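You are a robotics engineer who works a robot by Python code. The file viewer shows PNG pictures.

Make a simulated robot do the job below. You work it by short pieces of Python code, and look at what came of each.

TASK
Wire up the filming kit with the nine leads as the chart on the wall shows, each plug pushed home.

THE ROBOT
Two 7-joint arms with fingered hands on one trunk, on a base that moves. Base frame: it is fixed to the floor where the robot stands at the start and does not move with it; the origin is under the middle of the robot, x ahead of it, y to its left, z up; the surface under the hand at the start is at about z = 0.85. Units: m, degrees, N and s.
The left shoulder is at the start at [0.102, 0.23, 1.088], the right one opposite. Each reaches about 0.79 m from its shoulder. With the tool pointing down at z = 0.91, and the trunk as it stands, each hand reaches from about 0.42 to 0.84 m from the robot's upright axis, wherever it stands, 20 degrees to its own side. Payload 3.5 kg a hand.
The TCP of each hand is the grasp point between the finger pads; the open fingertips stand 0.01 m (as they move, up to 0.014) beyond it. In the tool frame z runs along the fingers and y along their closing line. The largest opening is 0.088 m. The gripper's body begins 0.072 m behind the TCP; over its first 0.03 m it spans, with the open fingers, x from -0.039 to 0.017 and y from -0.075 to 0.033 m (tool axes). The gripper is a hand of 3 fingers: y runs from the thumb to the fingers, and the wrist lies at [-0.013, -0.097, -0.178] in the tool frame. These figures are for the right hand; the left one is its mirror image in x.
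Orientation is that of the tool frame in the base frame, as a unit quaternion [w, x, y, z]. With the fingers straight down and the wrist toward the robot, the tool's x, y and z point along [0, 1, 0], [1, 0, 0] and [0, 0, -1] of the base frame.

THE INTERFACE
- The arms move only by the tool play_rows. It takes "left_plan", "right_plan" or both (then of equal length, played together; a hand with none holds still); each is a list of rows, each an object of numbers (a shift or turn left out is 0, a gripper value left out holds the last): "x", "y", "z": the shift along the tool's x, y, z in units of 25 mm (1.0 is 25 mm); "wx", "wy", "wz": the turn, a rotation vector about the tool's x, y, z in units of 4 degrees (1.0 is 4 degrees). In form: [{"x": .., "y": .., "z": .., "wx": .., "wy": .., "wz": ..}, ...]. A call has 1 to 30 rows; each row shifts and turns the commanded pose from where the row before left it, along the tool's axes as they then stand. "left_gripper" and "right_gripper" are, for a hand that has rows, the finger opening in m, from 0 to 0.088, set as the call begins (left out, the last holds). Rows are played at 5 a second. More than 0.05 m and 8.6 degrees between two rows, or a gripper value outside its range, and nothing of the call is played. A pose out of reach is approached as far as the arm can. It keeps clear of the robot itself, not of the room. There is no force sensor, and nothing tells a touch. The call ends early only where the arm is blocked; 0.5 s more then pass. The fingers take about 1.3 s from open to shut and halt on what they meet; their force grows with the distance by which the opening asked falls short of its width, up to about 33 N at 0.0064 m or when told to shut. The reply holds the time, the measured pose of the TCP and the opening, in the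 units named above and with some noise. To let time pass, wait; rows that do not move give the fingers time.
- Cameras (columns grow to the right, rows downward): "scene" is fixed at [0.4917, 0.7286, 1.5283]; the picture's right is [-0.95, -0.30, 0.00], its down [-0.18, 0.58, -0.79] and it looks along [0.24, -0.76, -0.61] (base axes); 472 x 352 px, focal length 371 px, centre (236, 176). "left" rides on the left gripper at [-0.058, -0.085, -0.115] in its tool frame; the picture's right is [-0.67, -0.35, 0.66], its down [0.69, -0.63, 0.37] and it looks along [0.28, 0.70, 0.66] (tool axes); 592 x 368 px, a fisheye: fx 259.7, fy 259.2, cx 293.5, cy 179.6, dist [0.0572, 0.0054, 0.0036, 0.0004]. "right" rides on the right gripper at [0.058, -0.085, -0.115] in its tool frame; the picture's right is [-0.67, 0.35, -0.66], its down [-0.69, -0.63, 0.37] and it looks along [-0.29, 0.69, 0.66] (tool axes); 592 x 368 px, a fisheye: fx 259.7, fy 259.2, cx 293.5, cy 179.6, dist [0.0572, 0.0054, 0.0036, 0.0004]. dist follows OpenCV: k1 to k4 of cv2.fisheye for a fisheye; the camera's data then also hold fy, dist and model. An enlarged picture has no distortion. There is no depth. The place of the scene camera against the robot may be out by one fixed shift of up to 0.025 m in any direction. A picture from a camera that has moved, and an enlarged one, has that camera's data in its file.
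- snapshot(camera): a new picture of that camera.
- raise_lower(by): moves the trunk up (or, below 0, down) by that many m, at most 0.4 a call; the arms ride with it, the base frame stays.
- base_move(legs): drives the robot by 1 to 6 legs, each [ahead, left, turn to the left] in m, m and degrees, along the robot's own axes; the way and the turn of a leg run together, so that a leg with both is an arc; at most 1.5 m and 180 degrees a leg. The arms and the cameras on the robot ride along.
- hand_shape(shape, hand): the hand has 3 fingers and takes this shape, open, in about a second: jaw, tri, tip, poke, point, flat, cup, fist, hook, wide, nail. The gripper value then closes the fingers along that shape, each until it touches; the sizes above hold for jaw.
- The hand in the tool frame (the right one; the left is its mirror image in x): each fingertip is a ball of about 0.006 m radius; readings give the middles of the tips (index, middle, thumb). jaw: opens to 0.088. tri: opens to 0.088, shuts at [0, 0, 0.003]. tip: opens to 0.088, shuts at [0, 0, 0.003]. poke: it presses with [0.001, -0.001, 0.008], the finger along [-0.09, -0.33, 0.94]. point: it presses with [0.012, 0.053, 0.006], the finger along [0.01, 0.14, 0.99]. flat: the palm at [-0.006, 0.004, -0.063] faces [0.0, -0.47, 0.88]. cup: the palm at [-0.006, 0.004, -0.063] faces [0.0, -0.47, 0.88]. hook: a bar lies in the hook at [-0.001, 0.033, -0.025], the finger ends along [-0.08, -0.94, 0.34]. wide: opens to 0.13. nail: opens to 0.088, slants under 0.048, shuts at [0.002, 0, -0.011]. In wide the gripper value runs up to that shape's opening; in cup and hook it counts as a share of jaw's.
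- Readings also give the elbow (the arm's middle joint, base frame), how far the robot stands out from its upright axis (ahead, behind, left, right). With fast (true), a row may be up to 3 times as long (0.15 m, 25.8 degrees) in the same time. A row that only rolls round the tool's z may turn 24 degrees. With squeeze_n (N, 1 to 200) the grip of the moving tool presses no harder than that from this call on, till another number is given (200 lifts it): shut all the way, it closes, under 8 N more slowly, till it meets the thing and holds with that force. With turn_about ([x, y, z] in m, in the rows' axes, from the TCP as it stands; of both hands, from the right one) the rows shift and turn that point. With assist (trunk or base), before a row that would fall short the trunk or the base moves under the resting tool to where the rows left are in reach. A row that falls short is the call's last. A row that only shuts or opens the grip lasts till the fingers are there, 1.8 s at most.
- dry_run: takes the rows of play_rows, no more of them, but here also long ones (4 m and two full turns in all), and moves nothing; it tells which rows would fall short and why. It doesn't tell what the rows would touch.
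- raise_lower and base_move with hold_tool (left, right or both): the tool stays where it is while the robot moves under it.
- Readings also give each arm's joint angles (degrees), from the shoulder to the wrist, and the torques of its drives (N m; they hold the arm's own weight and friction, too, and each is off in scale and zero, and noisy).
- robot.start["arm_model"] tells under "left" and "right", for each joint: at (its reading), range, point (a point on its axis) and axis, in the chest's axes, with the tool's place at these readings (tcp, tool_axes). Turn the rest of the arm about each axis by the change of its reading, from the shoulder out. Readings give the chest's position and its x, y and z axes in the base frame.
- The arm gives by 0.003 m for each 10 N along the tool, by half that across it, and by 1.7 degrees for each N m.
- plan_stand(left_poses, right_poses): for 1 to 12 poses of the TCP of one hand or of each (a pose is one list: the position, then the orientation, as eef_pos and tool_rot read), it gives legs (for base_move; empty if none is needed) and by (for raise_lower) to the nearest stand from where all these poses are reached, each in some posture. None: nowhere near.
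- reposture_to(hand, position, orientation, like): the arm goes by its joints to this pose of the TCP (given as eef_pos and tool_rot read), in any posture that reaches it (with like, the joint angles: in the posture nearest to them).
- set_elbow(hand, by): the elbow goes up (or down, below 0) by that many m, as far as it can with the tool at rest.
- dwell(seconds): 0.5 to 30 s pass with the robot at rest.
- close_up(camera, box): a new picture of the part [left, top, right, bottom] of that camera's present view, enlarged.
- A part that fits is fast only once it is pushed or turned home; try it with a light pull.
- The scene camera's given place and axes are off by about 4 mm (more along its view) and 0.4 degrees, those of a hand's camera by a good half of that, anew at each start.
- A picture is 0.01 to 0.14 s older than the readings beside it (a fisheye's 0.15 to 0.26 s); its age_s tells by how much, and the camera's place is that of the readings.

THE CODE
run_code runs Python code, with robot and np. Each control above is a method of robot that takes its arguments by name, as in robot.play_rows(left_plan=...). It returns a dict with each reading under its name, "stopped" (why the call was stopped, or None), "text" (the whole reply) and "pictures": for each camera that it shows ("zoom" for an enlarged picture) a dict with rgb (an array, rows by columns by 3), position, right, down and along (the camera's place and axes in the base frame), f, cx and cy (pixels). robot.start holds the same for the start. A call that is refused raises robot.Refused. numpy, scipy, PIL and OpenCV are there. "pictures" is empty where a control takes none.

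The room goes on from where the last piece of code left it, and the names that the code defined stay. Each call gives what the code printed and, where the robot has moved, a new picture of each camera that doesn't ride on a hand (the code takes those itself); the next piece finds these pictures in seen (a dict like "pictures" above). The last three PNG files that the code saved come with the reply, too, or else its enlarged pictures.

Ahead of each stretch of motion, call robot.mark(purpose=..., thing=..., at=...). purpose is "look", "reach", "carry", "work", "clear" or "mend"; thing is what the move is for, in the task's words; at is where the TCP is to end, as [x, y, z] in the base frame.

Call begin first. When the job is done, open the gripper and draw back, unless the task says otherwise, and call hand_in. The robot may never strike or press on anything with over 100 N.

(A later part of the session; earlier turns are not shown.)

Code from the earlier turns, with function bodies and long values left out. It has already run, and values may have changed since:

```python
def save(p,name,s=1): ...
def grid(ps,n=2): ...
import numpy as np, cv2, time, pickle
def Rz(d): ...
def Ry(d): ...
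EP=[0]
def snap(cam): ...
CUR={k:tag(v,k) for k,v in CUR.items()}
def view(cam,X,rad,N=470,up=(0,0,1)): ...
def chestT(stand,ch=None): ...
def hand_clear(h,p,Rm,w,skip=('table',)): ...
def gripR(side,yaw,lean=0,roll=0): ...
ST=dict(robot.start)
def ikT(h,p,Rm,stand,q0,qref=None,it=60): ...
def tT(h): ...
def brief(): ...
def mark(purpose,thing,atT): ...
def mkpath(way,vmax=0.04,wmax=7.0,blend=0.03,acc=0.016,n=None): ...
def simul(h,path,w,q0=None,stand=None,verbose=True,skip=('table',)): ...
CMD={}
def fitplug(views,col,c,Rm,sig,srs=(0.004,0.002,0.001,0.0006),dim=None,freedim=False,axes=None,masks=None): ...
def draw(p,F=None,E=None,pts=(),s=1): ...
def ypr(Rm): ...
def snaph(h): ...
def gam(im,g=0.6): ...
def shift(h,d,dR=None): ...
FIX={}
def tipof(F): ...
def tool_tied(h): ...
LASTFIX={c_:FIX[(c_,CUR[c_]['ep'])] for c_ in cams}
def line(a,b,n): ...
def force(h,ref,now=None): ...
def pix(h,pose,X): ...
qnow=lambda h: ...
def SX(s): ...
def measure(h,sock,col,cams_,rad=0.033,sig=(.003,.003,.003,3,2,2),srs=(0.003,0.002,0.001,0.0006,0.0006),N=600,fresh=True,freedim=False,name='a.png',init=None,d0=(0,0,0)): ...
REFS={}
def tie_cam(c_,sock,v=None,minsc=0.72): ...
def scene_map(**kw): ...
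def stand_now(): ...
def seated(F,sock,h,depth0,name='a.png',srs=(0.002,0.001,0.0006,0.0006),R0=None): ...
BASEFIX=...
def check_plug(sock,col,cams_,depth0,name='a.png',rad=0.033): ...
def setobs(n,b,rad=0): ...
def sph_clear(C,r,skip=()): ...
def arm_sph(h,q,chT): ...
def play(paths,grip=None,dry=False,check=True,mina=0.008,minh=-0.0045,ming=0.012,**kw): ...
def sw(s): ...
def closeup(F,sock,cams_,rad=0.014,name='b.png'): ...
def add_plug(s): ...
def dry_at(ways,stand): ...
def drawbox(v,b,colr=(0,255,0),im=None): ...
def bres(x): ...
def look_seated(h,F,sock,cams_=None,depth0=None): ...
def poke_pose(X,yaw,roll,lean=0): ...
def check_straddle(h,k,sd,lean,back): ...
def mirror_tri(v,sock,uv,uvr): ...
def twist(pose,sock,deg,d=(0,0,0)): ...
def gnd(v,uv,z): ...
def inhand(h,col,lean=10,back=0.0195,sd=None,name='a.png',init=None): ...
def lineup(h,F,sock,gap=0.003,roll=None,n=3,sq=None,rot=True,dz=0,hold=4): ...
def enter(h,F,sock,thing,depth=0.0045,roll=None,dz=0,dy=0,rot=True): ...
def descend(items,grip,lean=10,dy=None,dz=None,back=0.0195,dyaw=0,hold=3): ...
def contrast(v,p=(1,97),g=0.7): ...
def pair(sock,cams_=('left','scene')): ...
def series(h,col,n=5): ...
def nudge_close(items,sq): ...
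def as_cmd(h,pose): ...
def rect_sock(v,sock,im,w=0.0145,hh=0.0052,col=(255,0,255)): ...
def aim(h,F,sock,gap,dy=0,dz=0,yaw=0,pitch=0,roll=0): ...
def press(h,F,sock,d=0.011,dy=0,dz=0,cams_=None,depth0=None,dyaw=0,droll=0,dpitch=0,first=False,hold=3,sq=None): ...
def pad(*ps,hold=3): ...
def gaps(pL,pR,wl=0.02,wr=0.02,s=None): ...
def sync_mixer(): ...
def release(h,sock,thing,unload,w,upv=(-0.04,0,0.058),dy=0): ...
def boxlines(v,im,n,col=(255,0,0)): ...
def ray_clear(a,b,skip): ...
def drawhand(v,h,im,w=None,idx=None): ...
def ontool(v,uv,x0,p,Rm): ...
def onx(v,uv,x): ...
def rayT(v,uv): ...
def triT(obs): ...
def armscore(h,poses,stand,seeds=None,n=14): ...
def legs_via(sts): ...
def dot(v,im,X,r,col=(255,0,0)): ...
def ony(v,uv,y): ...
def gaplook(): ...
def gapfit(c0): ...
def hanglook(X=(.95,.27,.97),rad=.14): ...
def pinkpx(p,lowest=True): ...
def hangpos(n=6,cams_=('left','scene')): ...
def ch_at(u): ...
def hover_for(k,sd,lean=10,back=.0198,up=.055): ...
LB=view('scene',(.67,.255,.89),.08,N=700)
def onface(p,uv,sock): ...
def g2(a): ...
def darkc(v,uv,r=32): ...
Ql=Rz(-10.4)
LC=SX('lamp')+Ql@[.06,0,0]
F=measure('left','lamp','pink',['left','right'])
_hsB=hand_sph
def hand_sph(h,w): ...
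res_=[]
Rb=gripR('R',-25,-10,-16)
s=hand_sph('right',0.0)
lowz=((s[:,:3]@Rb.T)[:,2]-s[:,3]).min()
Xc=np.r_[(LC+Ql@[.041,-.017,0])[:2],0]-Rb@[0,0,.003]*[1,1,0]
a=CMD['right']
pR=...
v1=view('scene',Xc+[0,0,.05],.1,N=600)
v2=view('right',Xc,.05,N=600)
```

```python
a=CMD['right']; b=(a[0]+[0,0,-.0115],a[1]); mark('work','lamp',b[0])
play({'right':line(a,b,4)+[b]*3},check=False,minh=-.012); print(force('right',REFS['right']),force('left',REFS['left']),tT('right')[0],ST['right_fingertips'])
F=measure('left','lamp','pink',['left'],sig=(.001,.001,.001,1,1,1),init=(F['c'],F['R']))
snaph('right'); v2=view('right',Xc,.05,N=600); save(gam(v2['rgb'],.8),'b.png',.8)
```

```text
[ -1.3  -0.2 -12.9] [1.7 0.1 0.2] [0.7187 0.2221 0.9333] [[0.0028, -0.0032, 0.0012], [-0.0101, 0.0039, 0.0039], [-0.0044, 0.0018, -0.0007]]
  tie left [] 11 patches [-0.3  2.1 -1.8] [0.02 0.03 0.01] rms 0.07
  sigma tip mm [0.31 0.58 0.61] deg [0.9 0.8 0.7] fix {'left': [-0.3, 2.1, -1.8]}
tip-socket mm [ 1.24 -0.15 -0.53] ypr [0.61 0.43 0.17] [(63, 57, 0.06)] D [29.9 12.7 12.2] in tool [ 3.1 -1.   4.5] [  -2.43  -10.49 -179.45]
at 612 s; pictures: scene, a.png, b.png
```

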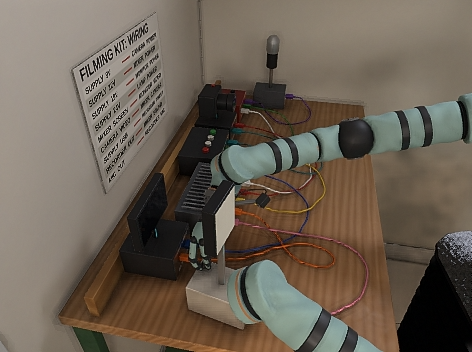

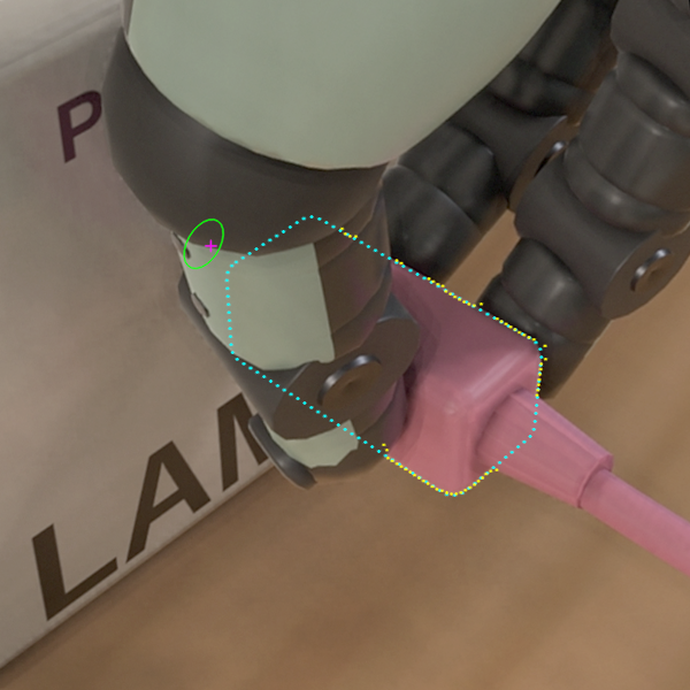

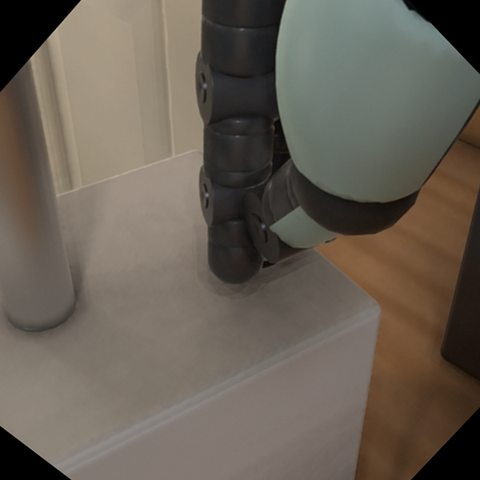

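```python
mark('work','pink lead, plug into LAMP POWER',CMD['left'][0]+Ql@[.011,0,0])
G=press('left',F,'lamp',d=.011,dy=.0003,dz=.0002,cams_=['left'],first=True,sq=20,hold=5,depth0=.008)
print(force('right',REFS['right'])); tp,tR=tool_tied('left'); print('tips rel socket',((np.array(ST['left_fingertips'])@tR.T+tp-SX('lamp'))@Ql*1000).round(1).tolist())
```

```text
force [19.4  1.7 -3.6] w 0.0055 [[-0.0026, 0.0101, 0.0032], [0.0091, 0.0097, 0.0011], [-0.0023, -0.0088, 0.0022]]
  tie left [] 9 patches [ 0.5  1.8 -2.2] [0.01 0.01 0.02] rms 0.09
tip-socket mm [ 4.91  0.09 -0.08] ypr [1.33 1.21 0.14] [(16, 11, 0.14)] D [29.9 12.7 12.2] in tool [-0.9 -1.4  4.2] [  -3.43  -11.05 -179.25]
[ -5.6  -0.2 -10.5]
tips rel socket [[-21.4, -11.9, 1.1], [-10.2, -11.8, 5.2], [-20.6, 7.0, 2.1]]
at 615 s; pictures: scene, a.png
```

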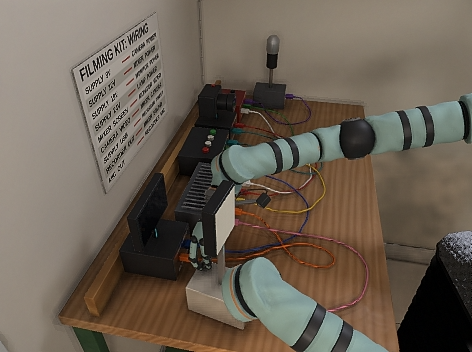

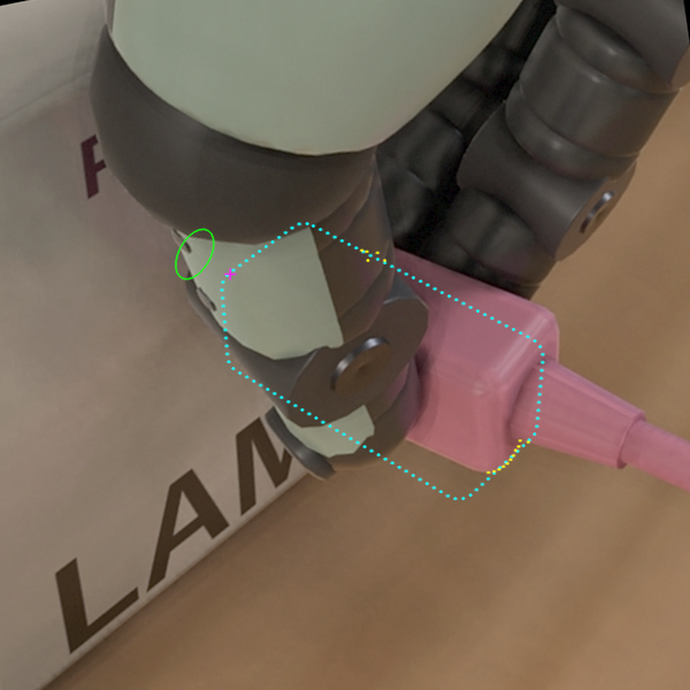

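```python
best=[]
v=G['V']['left']
for yw in (0,5,10,-5):
  for pt in (0,5,10):
    for dep in (1.5,4):
        R0_=Ql@Rz(yw)@Ry(pt); c0=SX('lamp')+R0_[:,0]*(dep/1000-.0091-.015)
        Ft=fitplug([v],'pink',c0,R0_,[.004,.002,.002,5,8,8],srs=(0.003,0.0015,0.0008,0.0006)); best.append((Ft['info'][0][1],yw,pt,dep,Ft))
best.sort(key=lambda t:-t[0])
for b_ in best[:6]: print(b_[:4],(Ql.T@(tipof(b_[4])-SX('lamp'))*1000).round(1),ypr(Ql.T@b_[4]['R']),b_[4]['info'])
Ft=best[0][4]
snap('scene'); snaph('right'); vs=view('scene',SX('lamp')+Ql@[-.02,0,0],.06,N=600)
save(grid([gam(draw(v,Ft,Ft['E'][0],pts=[SX('lamp')]),.7),gam(vs['rgb'],.7)],2),'a.png',1.15)
```

```text
(68, 0, 10, 1.5) [ 4.2 -0.5 -1.2] [ 4.16  6.1  -2.01] [(74, 68, 0.04)]
(68, 0, 10, 4) [ 4.2 -0.6 -1.2] [ 4.15  6.07 -2.02] [(73, 68, 0.03)]
(68, 5, 10, 1.5) [ 4.2 -0.6 -1.2] [ 4.28  5.96 -2.13] [(74, 68, 0.03)]
(67, 0, 5, 4) [ 4.3 -0.5 -1.2] [ 4.39  5.76 -2.02] [(73, 67, 0.03)]
(67, 5, 5, 4) [ 4.3 -0.6 -1.2] [ 4.44  5.66 -2.09] [(73, 67, 0.03)]
(66, 5, 5, 1.5) [ 4.3 -0.6 -1.2] [ 4.49  5.63 -2.08] [(72, 66, 0.03)]
at 615 s; pictures: a.png
```

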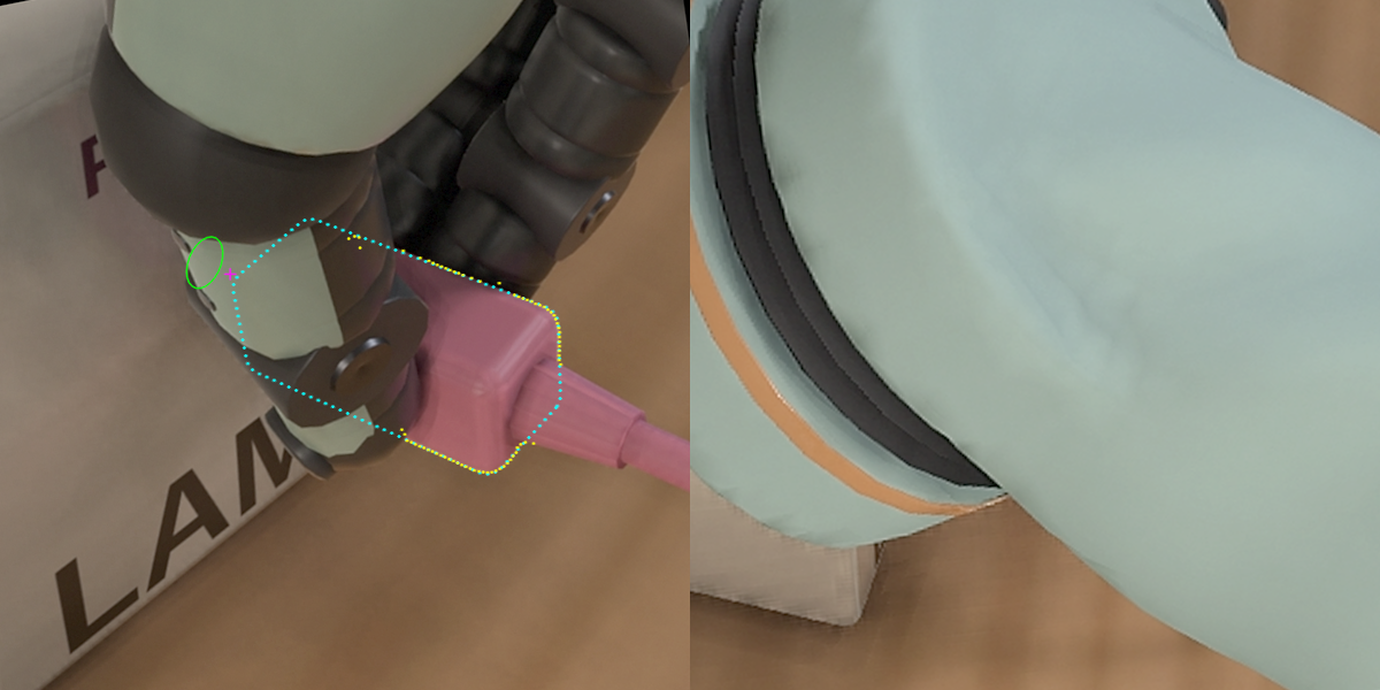

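```python
a=CMD['left']; tp,tR=tool_tied('left'); piv=a[0]+(SX('lamp')+Ql@[.001,0,0]-tp)
dR=Ql@Rz(-3.5)@Ry(-5.2)@Ql.T; b=(piv+dR@(a[0]-piv)+Ql@[-.0012,0,0],dR@a[1]); print(((b[0]-a[0])@Ql*1000).round(1))
mark('mend','pink lead, plug into LAMP POWER',b[0])
play({'left':line(a,b,4)+[b]*5},check=False,minh=-.008); print(force('left',REFS['left']),force('right',REFS['right']),ST['left_fingertips'])
def lampfit(F0,name='a.png'):
    snaph('left'); FIX[('left',CUR['left']['ep'])]=LASTFIX['left']*[1,1,1,0,0,0]; v=view('left',SX('lamp')+Ql@[-.016,0,0],.033,N=600); tie_cam('left','lamp',v); best=[]
    for yw,pt in ((0,0),(3,4),(-3,0),(0,-4)):
        for dep in (4,6.5,8.7):
            R0_=Ql@Rz(yw)@Ry(pt); c0=SX('lamp')+R0_[:,0]*(dep/1000-.0091-.015)
            Ft=fitplug([v],'pink',c0,R0_,[.004,.0008,.0008,5,6,6],srs=(0.003,0.0015,0.0008,0.0006)); best.append((Ft['info'][0][1],Ft))
    best.sort(key=lambda t:-t[0])
    for n_,f_ in best[:3]: print(n_,(Ql.T@(tipof(f_)-SX('lamp'))*1000).round(1),ypr(Ql.T@f_['R']),f_['info'])
    Ft=best[0][1]; Ft['V']={'left':v}; tp,tR=tool_tied('left'); print('tips rel socket',((np.array(ST['left_fingertips'])@tR.T+tp-SX('lamp'))@Ql*1000).round(1).tolist())
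    save(gam(draw(v,Ft,Ft['E'][0],pts=[SX('lamp')]),.7),name,1.15); return Ft
Ft=lampfit(Ft)
```

```text
[-1.6  1.2 -1.8]
[ 5.4 -1.8 -1.7] [ -2.1  -0.1 -11.8] [[-0.0047, 0.0078, 0.0029], [0.0091, 0.0097, 0.0011], [0.003, -0.0095, 0.0031]]
  tie left [] 7 patches [-0.7  2.  -1.8] [0.03 0.02 0.01] rms 0.11
82 [ 7.7 -1.4 -1.6] [-10.03   2.23   1.  ] [(87, 82, 0.06)]
81 [ 7.9 -1.6 -1.7] [-9.87  2.02  1.19] [(85, 81, 0.07)]
81 [ 8.  -1.3 -1.2] [-9.25  1.09  1.79] [(87, 81, 0.08)]
tips rel socket [[-22.9, -5.2, -1.7], [-10.3, -8.4, 3.6], [-13.9, 11.3, 0.3]]
at 617 s; pictures: scene, a.png
```

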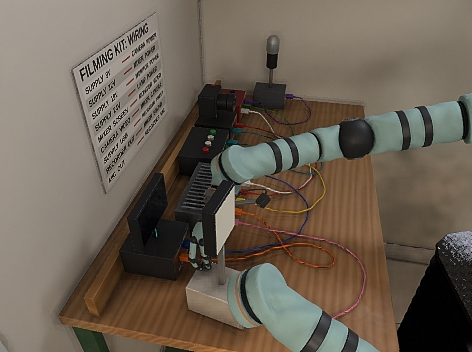

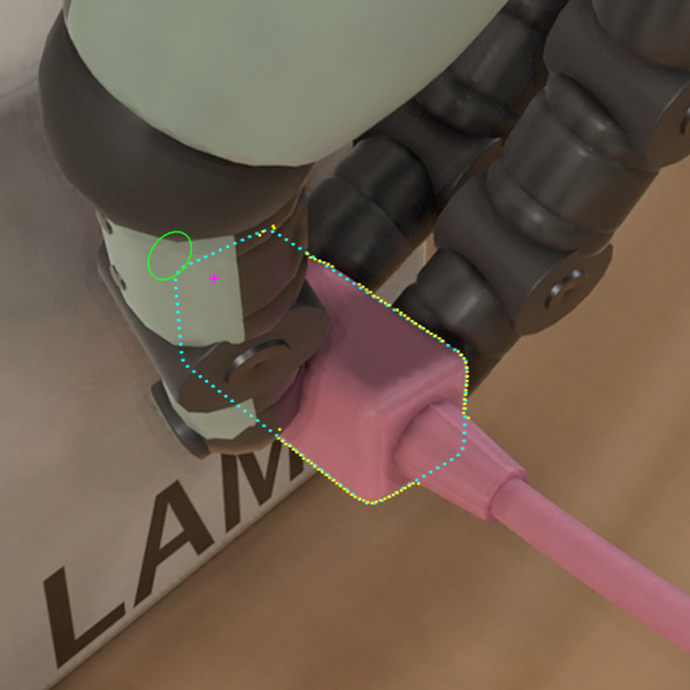

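```python
a=CMD['left']; u=(a[0]+Ql@[-.0015,-.0008,0],a[1]); Rb2=Ql@Rz(2.5)@Ry(1.5)@Ql.T@a[1]; b=(a[0]+Ql@[-.0085,-.0022,.0002],Rb2)
play({'left':[u]},check=False,minh=-.008)
play({'left':[u]+line(u,b,2)+[b]*4},{'left':0.021},check=False,minh=-.008); print(force('left',REFS['left']),ST['left_fingertips'])
Ft=lampfit(Ft); print(ypr(Ql.T@tT('left')[1]))
```

```text
[ 0.9 -0.8 -0.8] [[-0.0054, 0.0171, 0.0036], [0.0111, 0.0173, 0.004], [-0.0001, -0.0188, 0.0027]]
  tie left [] 4 patches [-1.2  1.5 -2. ] [0.04 0.03 0.  ] rms 0.06
75 [ 7.8 -0.9 -0.7] [-5.11 -0.55 -0.04] [(79, 75, 0.03)]
75 [ 7.7 -0.6 -0.4] [-4.95 -0.64 -0.13] [(78, 75, 0.03)]
75 [ 7.7 -0.6 -0.4] [-4.92 -0.67 -0.16] [(78, 75, 0.03)]
tips rel socket [[-30.3, -16.9, -2.7], [-14.2, -17.9, 0.8], [-23.6, 18.7, -0.3]]
[  -3.02  -13.9  -179.66]
at 620 s; pictures: scene, a.png
```

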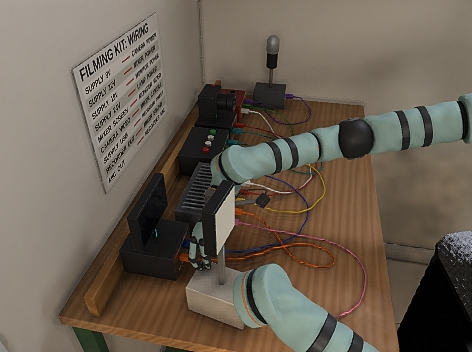

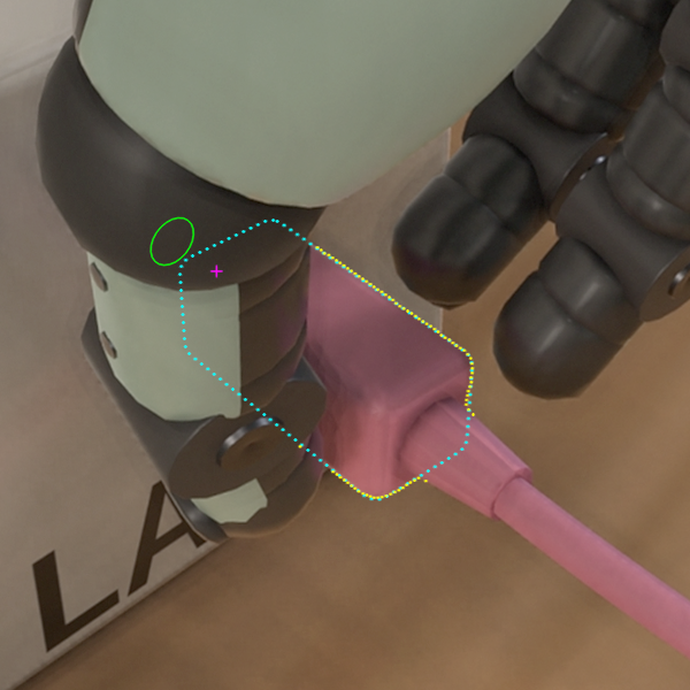

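```python
snap('scene'); FIX[('scene',CUR['scene']['ep'])]=BASEFIX['scene'].copy(); LB2=view('scene',(.67,.255,.89),.08,N=700)
snaph('right'); FIX[('right',CUR['right']['ep'])]=BASEFIX['right'].copy(); v2=view('right',(.68,.23,.91),.07,N=700)
ims=[]
for v in (LB2,v2):
    im=gam(v['rgb'],.8).copy(); boxlines(v,im,'lampB'); ims.append(im)
save(grid(ims,2),'a.png',1)
im=(0.5*LB['rgb']+0.5*LB2['rgb']).astype(np.uint8); save(gam(im,.8),'b.png',1)
```

```text
at 620 s; pictures: a.png, b.png
```

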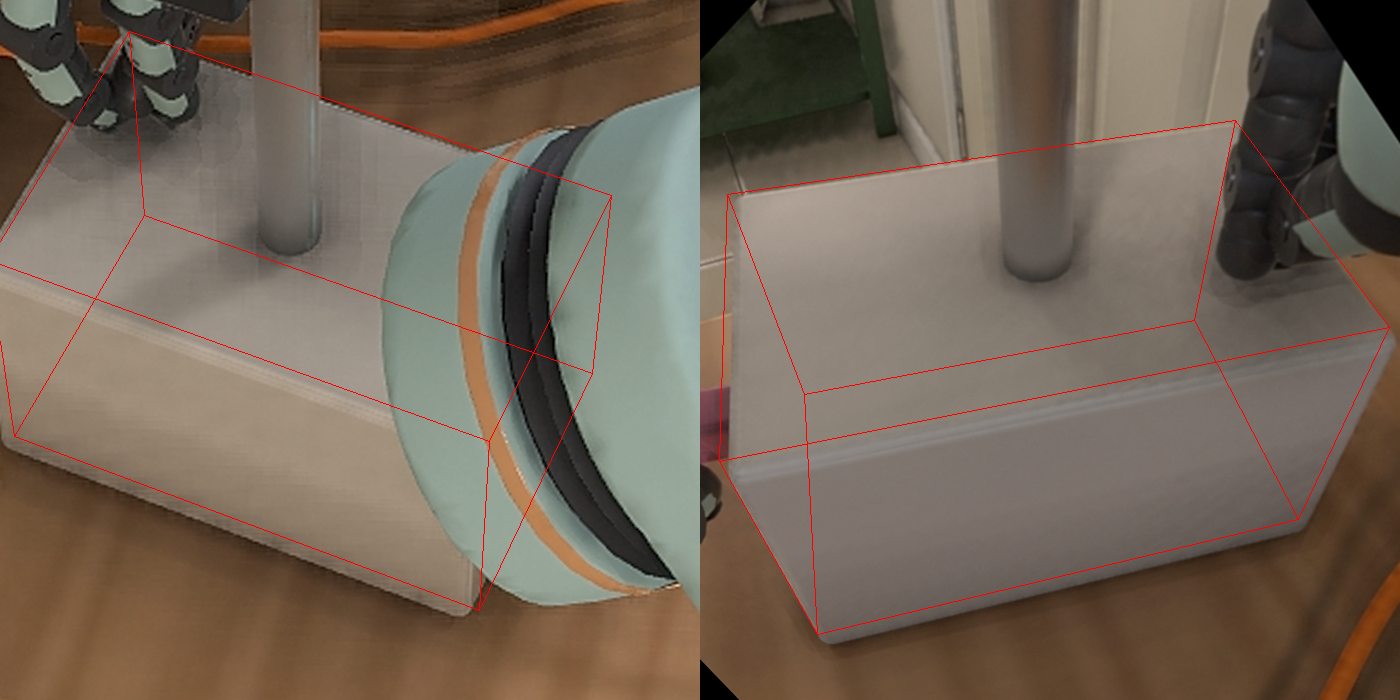

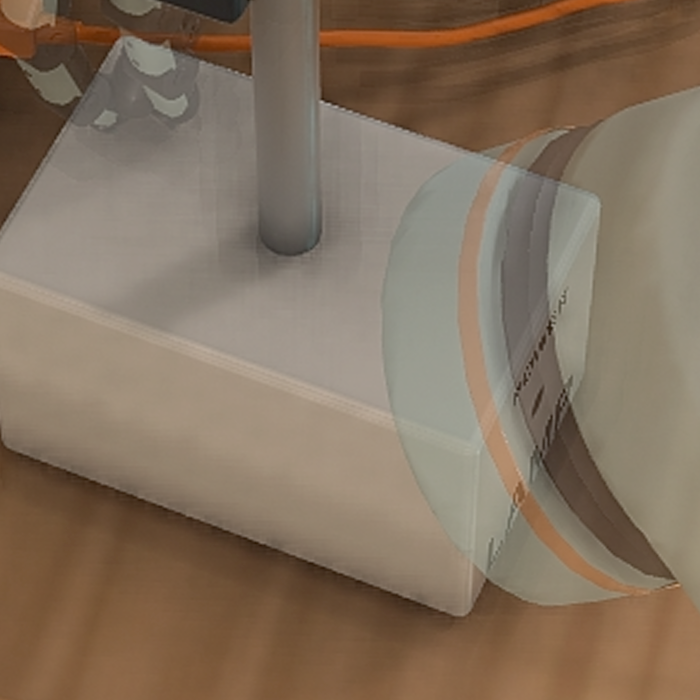

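```python
t=shift('left',Ql@[.0034,-.0007,.0007])
play({'left':[t]*6},{'left':0.0},check=False,minh=-.008,squeeze_n=14); REFS['left']=dict(ST); print(ST['left_fingertips'])
Ft=lampfit(Ft,'b.png')
```

```text
[[-0.0049, 0.0089, 0.003], [0.0087, 0.009, 0.0032], [0.0009, -0.0123, 0.0022]]
  tie left [] 6 patches [-0.7  2.1 -2.1] [0.04 0.02 0.01] rms 0.05
60 [ 7.9 -1.  -1. ] [-3.63  0.48  1.98] [(65, 60, 0.07)]
59 [ 7.4 -0.6 -0.8] [-4.06  1.34  1.63] [(65, 59, 0.03)]
59 [ 7.8 -1.1 -1.1] [-3.91  0.76  1.9 ] [(66, 59, 0.06)]
tips rel socket [[-25.8, -9.3, -1.3], [-12.6, -10.1, 1.7], [-19.3, 11.6, 1.0]]
at 621 s; pictures: scene, b.png
```

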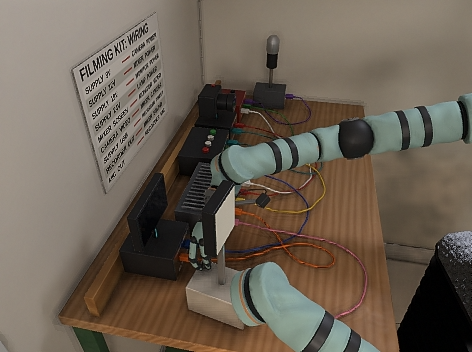

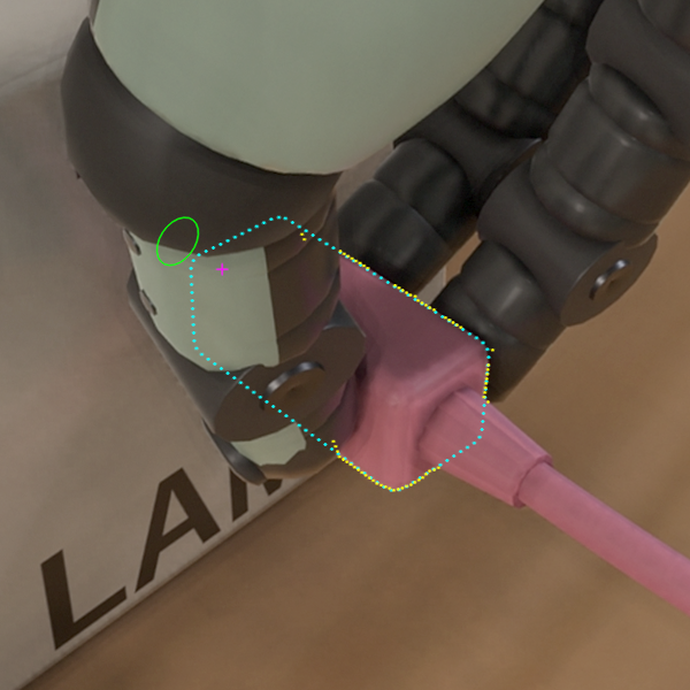

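```python
a=CMD['left']; b=(a[0]+Ql@[.0056,-.0004,-.0011],a[1]); mark('work','pink lead, plug into LAMP POWER',b[0])
play({'left':line(a,b,4)+[b]*5},check=False,minh=-.008); print(force('left',REFS['left']),force('right',REFS['right']),ST['left_fingertips'])
Ft=lampfit(Ft,'a.png')
```

```text
[10.9 -0.3 -2.3] [ -3.7   0.2 -11.3] [[-0.0043, 0.0088, 0.0036], [0.0109, 0.0088, 0.0032], [-0.0021, -0.0112, 0.0021]]
  tie left [] 6 patches [ 0.2  2.5 -2. ] [0.05 0.01 0.02] rms 0.09
70 [7.6 0.2 0.2] [ 0.3  -0.56 -0.29] [(74, 70, 0.04)]
66 [7.7 0.  0. ] [ 0.22 -0.52  0.03] [(71, 66, 0.04)]
65 [ 8.  -0.3 -0.2] [ 0.36 -1.01  0.5 ] [(71, 65, 0.04)]
tips rel socket [[-22.3, -10.0, -1.9], [-7.7, -10.8, 2.1], [-19.5, 9.8, 0.2]]
at 623 s; pictures: scene, a.png
```

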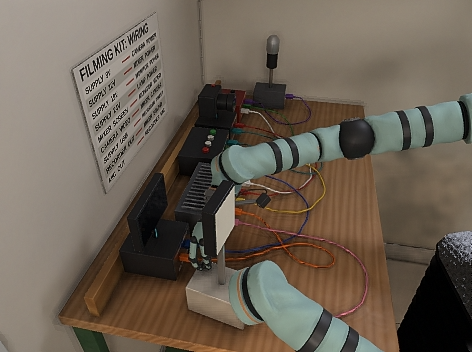

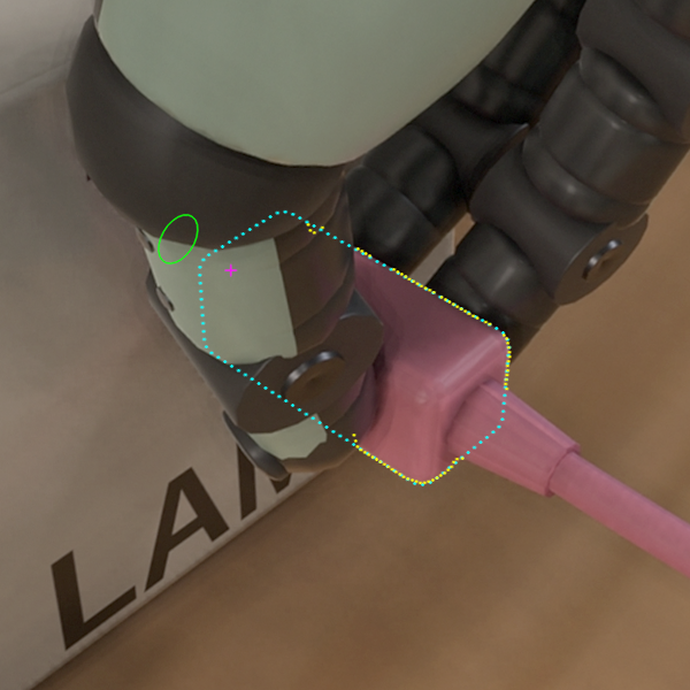

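```python
a=CMD['left']; b=(a[0]+Ql@[.0022,.0003,-.0003],a[1])
play({'left':line(a,b,2)+[b]*5},check=False,minh=-.009); print(force('left',REFS['left']),force('right',REFS['right']),ST['left_fingertips'])
Ft=lampfit(Ft,'a.png')
```

```text
[13.7 -1.3 -3.4] [ -4.7   0.4 -10.8] [[-0.0038, 0.0095, 0.003], [0.0109, 0.0088, 0.0032], [-0.0014, -0.0103, 0.0021]]
  tie left [] 6 patches [-0.3  1.9 -1.5] [0.03 0.02 0.01] rms 0.07
70 [ 7.6 -2.5 -2.8] [-6.45  5.46  0.26] [(80, 70, 0.05)]
70 [ 7.6 -1.8 -2.2] [-5.44  4.68  0.19] [(79, 70, 0.06)]
69 [ 8.  -0.7 -0.9] [-3.17  2.19 -0.23] [(75, 69, 0.04)]
tips rel socket [[-21.4, -10.2, -1.4], [-7.0, -10.2, 2.0], [-18.3, 9.5, 0.2]]
at 625 s; pictures: scene, a.png
```

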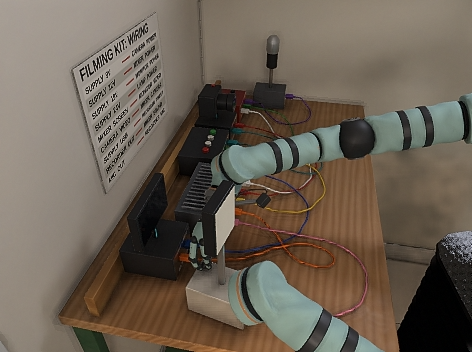

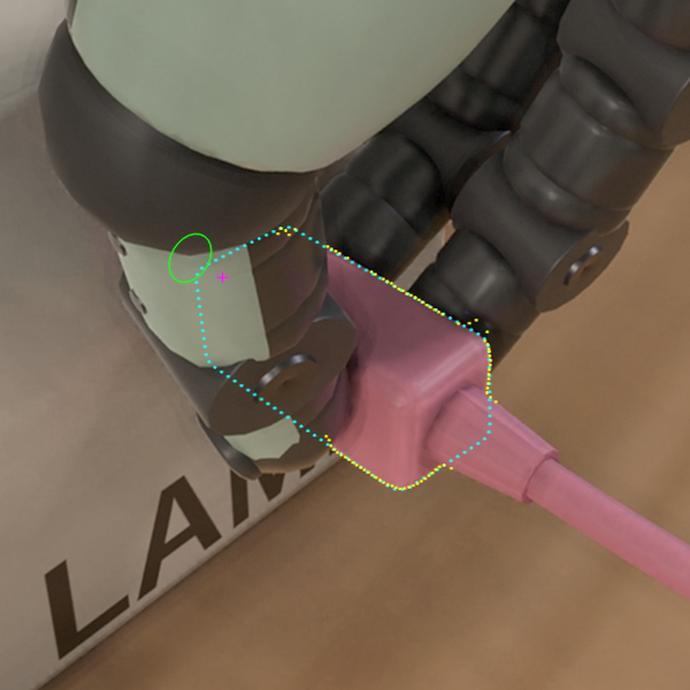

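```python
for d0 in (.0075,.0088):
    G=seated(dict(col='pink',views=Ft['views'],V=Ft['V'],R=Ql),'lamp','left',d0,srs=(0.002,0.001,0.0006,0.0006))
```

```text
tip-socket mm [ 8.43 -0.16  0.04] ypr [-1.46 -0.55 -0.04] [(68, 60, 0.04)] D [29.9 12.7 12.2] in tool [ 1.5 -1.4  3.2] [ -1.51 -13.34 179.87]
tip-socket mm [ 8.43 -0.16  0.04] ypr [-1.46 -0.54 -0.03] [(68, 60, 0.04)] D [29.9 12.7 12.2] in tool [ 1.5 -1.4  3.2] [ -1.51 -13.34 179.89]
at 625 s; pictures: a.png
```

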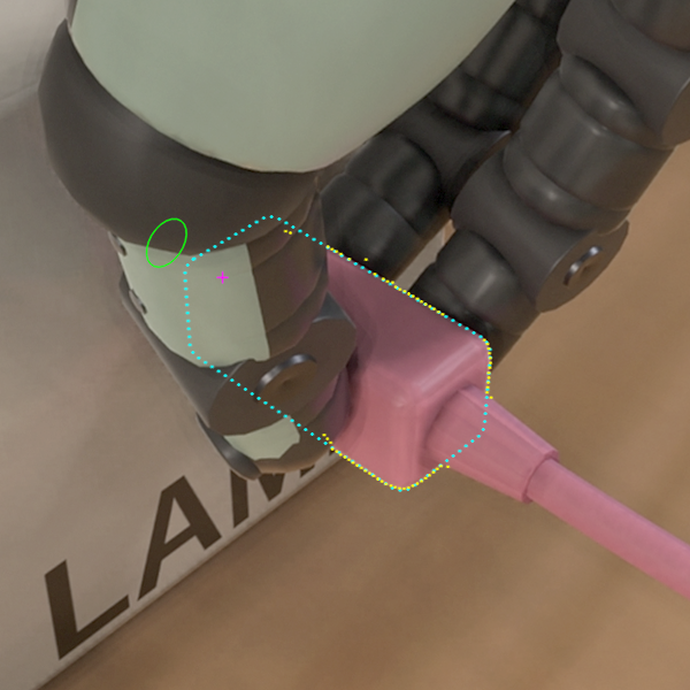

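```python
a=CMD['left']; b=(a[0]+Ql@[.0015,-.0002,0],a[1])
play({'left':line(a,b,2)+[b]*5},check=False,minh=-.0105); print(force('left',REFS['left']),force('right',REFS['right']),ST['left_fingertips'])
G=look_seated('left',G,'lamp',['left'],.0086)
```

```text
[12.5 -3.1 -3.2] [ -4.4   1.  -10.9] [[-0.0038, 0.0095, 0.003], [0.0101, 0.0081, 0.0031], [-0.0002, -0.0129, 0.0022]]
  tie left [] 6 patches [-0.   1.7 -1.5] [0.03 0.01 0.02] rms 0.09
tip-socket mm [ 8.42 -0.21 -0.08] ypr [-1.47  0.65  0.72] [(78, 72, 0.05)] D [29.9 12.7 12.2] in tool [ 0.1 -1.5  2.5] [  -1.47  -14.55 -179.5 ]
at 627 s; pictures: scene, a.png
```

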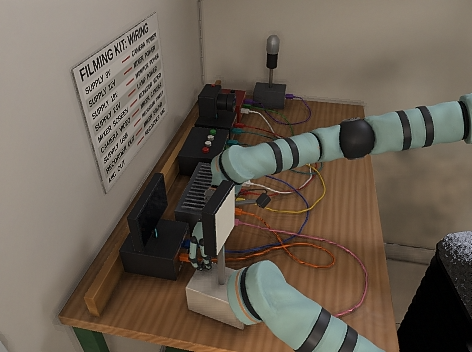

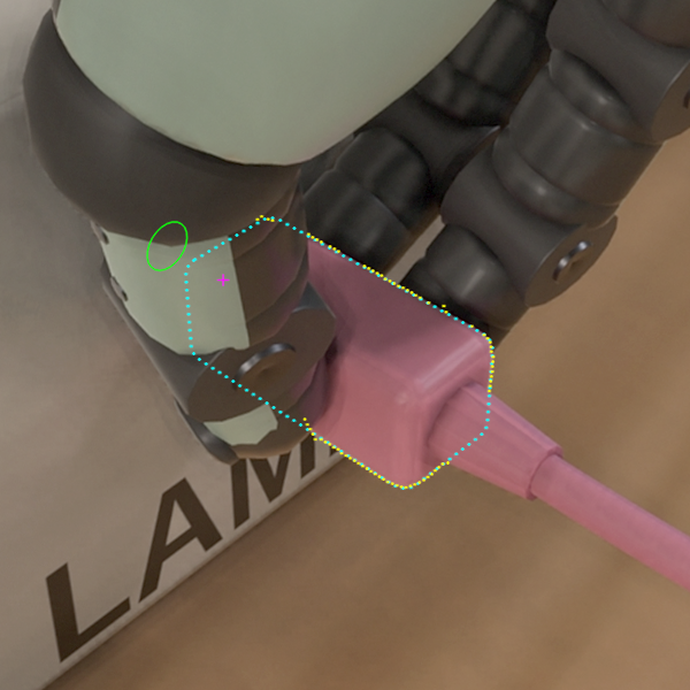

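```python
a=CMD['left']; u=(a[0]+Ql@[-.0035,.0003,.0003],a[1]); u2=(u[0]+Ql@[-.0012,0,0],a[1]); up=(u[0]+Ql@[-.062,.004,.045],a[1])
pL=[u2,u2]+mkpath([u2,(u2[0]+Ql@[-.012,0,.026],a[1]),up],vmax=.025)+[up]*3; simul('left',pL,.02)
mark('clear','pink lead',up[0])
play({'left':[u]},check=False,minh=-.0105); play({'left':pL},{'left':.021},minh=-.0105)
G=check_plug('lamp','pink',['left','scene'],.0086); closeup(G,'lamp',['left','scene'],rad=.014)
```

```text
left 10 rows; hand (0.0014, 'lampB', 12, 0) arm (0.0549, 'lampP', 15, 0) ikerr 0.0001 margin (41, 2, 0) q [  57.   27.  -22.   86.  117. -116.  -31.] elbow [0.303 0.479 0.995]
  tie left [] 19 patches [ 0.8  0.8 -2.3] [-0.01  0.02  0.03] rms 0.07
  tie scene [] 8 patches [-1.6 -2.6  0.1] [-0.05  0.02 -0.02] rms 0.1
tip-socket mm [ 8.75 -0.03  0.02] ypr [-0.84  0.06  3.83] [(146, 139, 0.04), (159, 157, 0.12)] D [29.9 12.7 12.2] in tool [107.6 -26.3  55.5] [166.85   5.28 165.72]
at 629 s; pictures: scene, a.png, b.png
```

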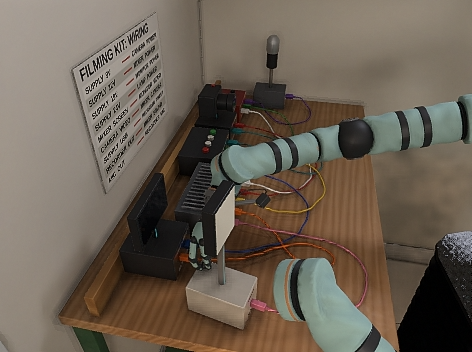

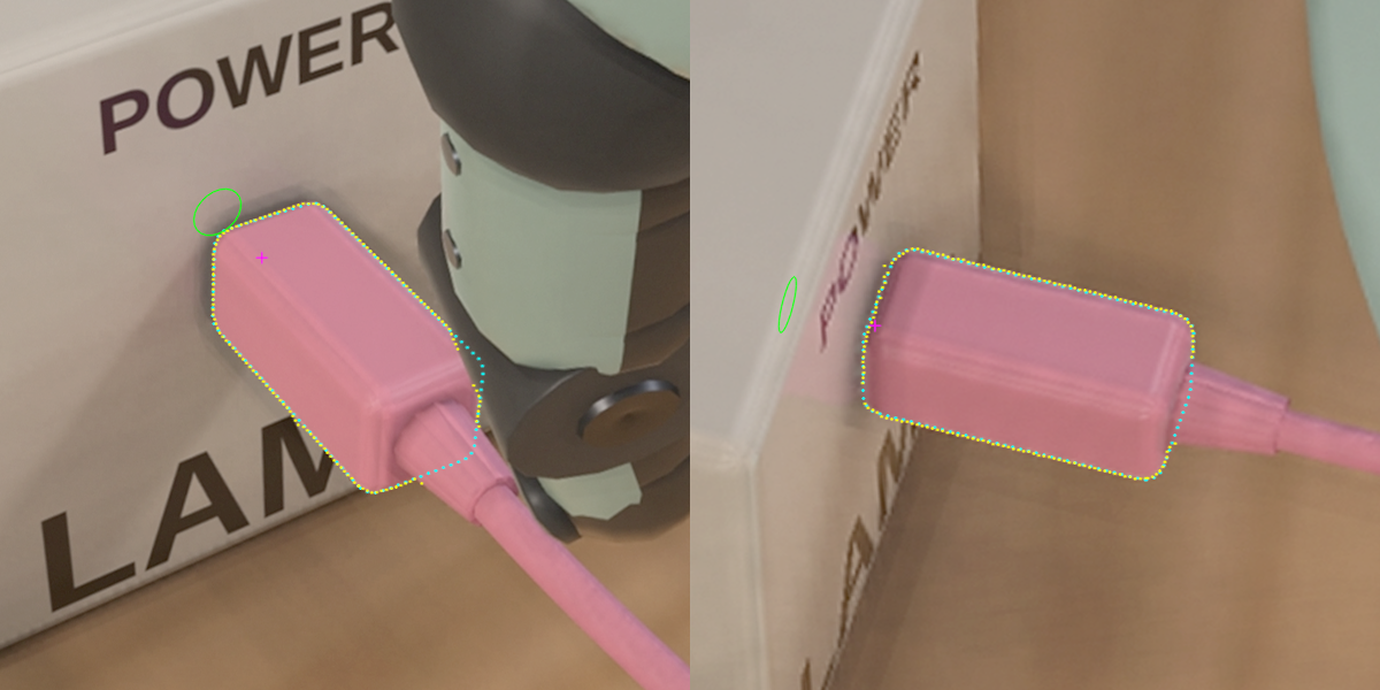

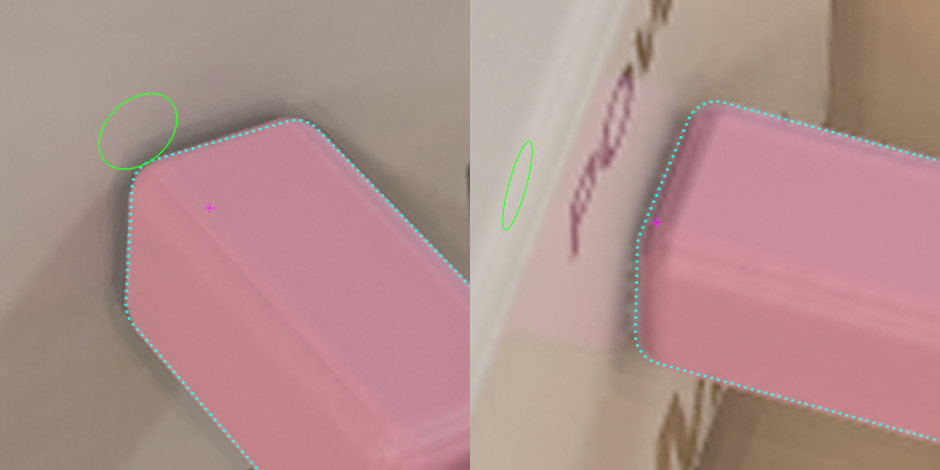

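```python
add_plug('lamp'); a=CMD['right']; b=CMD['left']
R1=(np.array([.675,.135,.968]),gripR('R',-32,-5,-12))
pR1=mkpath([a,(a[0]+[0,-.003,.022],a[1]),(a[0]+[-.008,-.04,.036],a[1]),R1],vmax=.022,acc=.007,blend=.02)
q=simul('right',pR1,0.0); print([hand_clear('right',p,R_,0,('table',))[:2] for p,R_ in pR1],min(gaps([b]*len(pR1),pR1)))
RE=(np.array([.46,-.20,1.02]),gripR('R',-75,5)); LE=(np.array([.44,.34,1.03]),gripR('L',45,5))
pR2=mkpath([R1,(np.array([.59,.02,1.0]),gripR('R',-48,0,-5)),RE],vmax=.035,blend=.05); pL2=mkpath([b,(b[0]+[-.03,.015,.05],b[1]),LE],vmax=.02,blend=.03)
pL2,pR2=pad(pL2,pR2); simul('right',pR2,.088,q0=q); simul('left',pL2,.088)
for s in ('mxSCREEN','mxCAMERA','camPOWER','recPOWER','recMIC','mic','USB','9V'): print(s,pix('right',RE,SX(s)),end=' ')
print(); print([pix('left',LE,SX(s)) for s in ('monPOWER','monVIDEO','24V','USB')])
```

```text
right 9 rows; hand (-0.0038, 'lampB', 24, 0) arm (0.08, 'lampP', 15, 0) ikerr 0.0001 margin (35, 4, 0) q [ 72.  48. -53.  81. 100. -55.   9.] elbow [ 0.441 -0.207  1.096]
[(-0.0038, 'lampB'), (0.0059, 'lampB'), (0.0176, 'lampB'), (0.0243, 'lampP'), (0.0272, 'lampP'), (0.0345, 'lampP'), (0.0434, 'lampP'), (0.0488, 'lampP'), (0.0508, 'lampP')] 0.144
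right 17 rows; hand (0.0365, 'lampP', 3, 0) arm (0.1584, 'lampP', 15, 0) ikerr 0.0 margin (1, 4, 12) q [ 59. 132. -60. 143.  89. -42.  55.] elbow [ 0.144 -0.368  1.309]
left 17 rows; hand (0.0706, 'p_lamp', 12, 0) arm (0.1165, 'lampP', 15, 0) ikerr 0.0 margin (15, 4, 12) q [  51.   57.  -19.  129.  109. -105.   44.] elbow [0.225 0.604 1.058]
mxSCREEN [322. 132.] mxCAMERA [351. 183.] camPOWER [375. 229.] recPOWER [394. 267.] recMIC [405. 290.] mic [401. 362.] USB [282. 104.] 9V [271.  85.] 
[array([244., 151.]), array([248., 135.]), array([279.,  89.]), array([293.,  38.])]
at 629 s; pictures: none, as the robot has not moved
```

```python
RE=(np.array([.555,-.27,1.04]),gripR('R',-80,0)); LE=(np.array([.48,.35,1.04]),gripR('L',35,3))
pR2=mkpath([R1,(np.array([.62,.0,1.015]),gripR('R',-50,-3,-5)),RE],vmax=.035,blend=.05); pL2=mkpath([b,(b[0]+[-.02,.02,.05],b[1]),LE],vmax=.02,blend=.03)
pL2,pR2=pad(pL2,pR2); simul('right',pR2,.088,q0=q); simul('left',pL2,.088)
mark('clear','lamp',RE[0])
play({'right':pR1},minh=-.008)
play({'left':pL2+[LE]*2,'right':pR2+[RE]*2},{'left':.088,'right':.088},squeeze_n=200); brief()
snap('scene'); snaph('left'); snaph('right'); save(grid([CUR['left']['rgb'],CUR['right']['rgb']],2),'b.png',1.2)
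FIX[('scene',EP[0])]=BASEFIX['scene'].copy(); save(scene_map(),'a.png',1)
```

```text
right 18 rows; hand (0.0369, 'lampP', 3, 0) arm (0.1591, 'lampP', 15, 0) ikerr 0.0002 margin (26, 2, 14) q [ 56. 121. -57. 115. 112. -46.  31.] elbow [ 0.194 -0.382  1.281]
left 18 rows; hand (0.0698, 'p_lamp', 12, 0) arm (0.1161, 'lampP', 15, 0) ikerr 0.0001 margin (29, 4, 10) q [  55.   54.  -19.  115.  117. -106.   26.] elbow [0.247 0.59  1.06 ]
t 637.2 stand [ 0.049  0.111 10.03 ] chest [0.0524, 0.1184, 1.1509]
  left [0.478  0.3494 1.0388] w 0.0821 q [55.0, 54.2, -18.4, 116.0, 117.2, -106.0, 26.8] elbow [0.244 0.592 1.062]
  right [ 0.5531 -0.2711  1.0414] w 0.0825 q [56.8, 122.0, -57.3, 116.3, 112.6, -45.6, 30.9] elbow [ 0.191 -0.385  1.285]
at 638 s; pictures: scene, b.png, a.png
```

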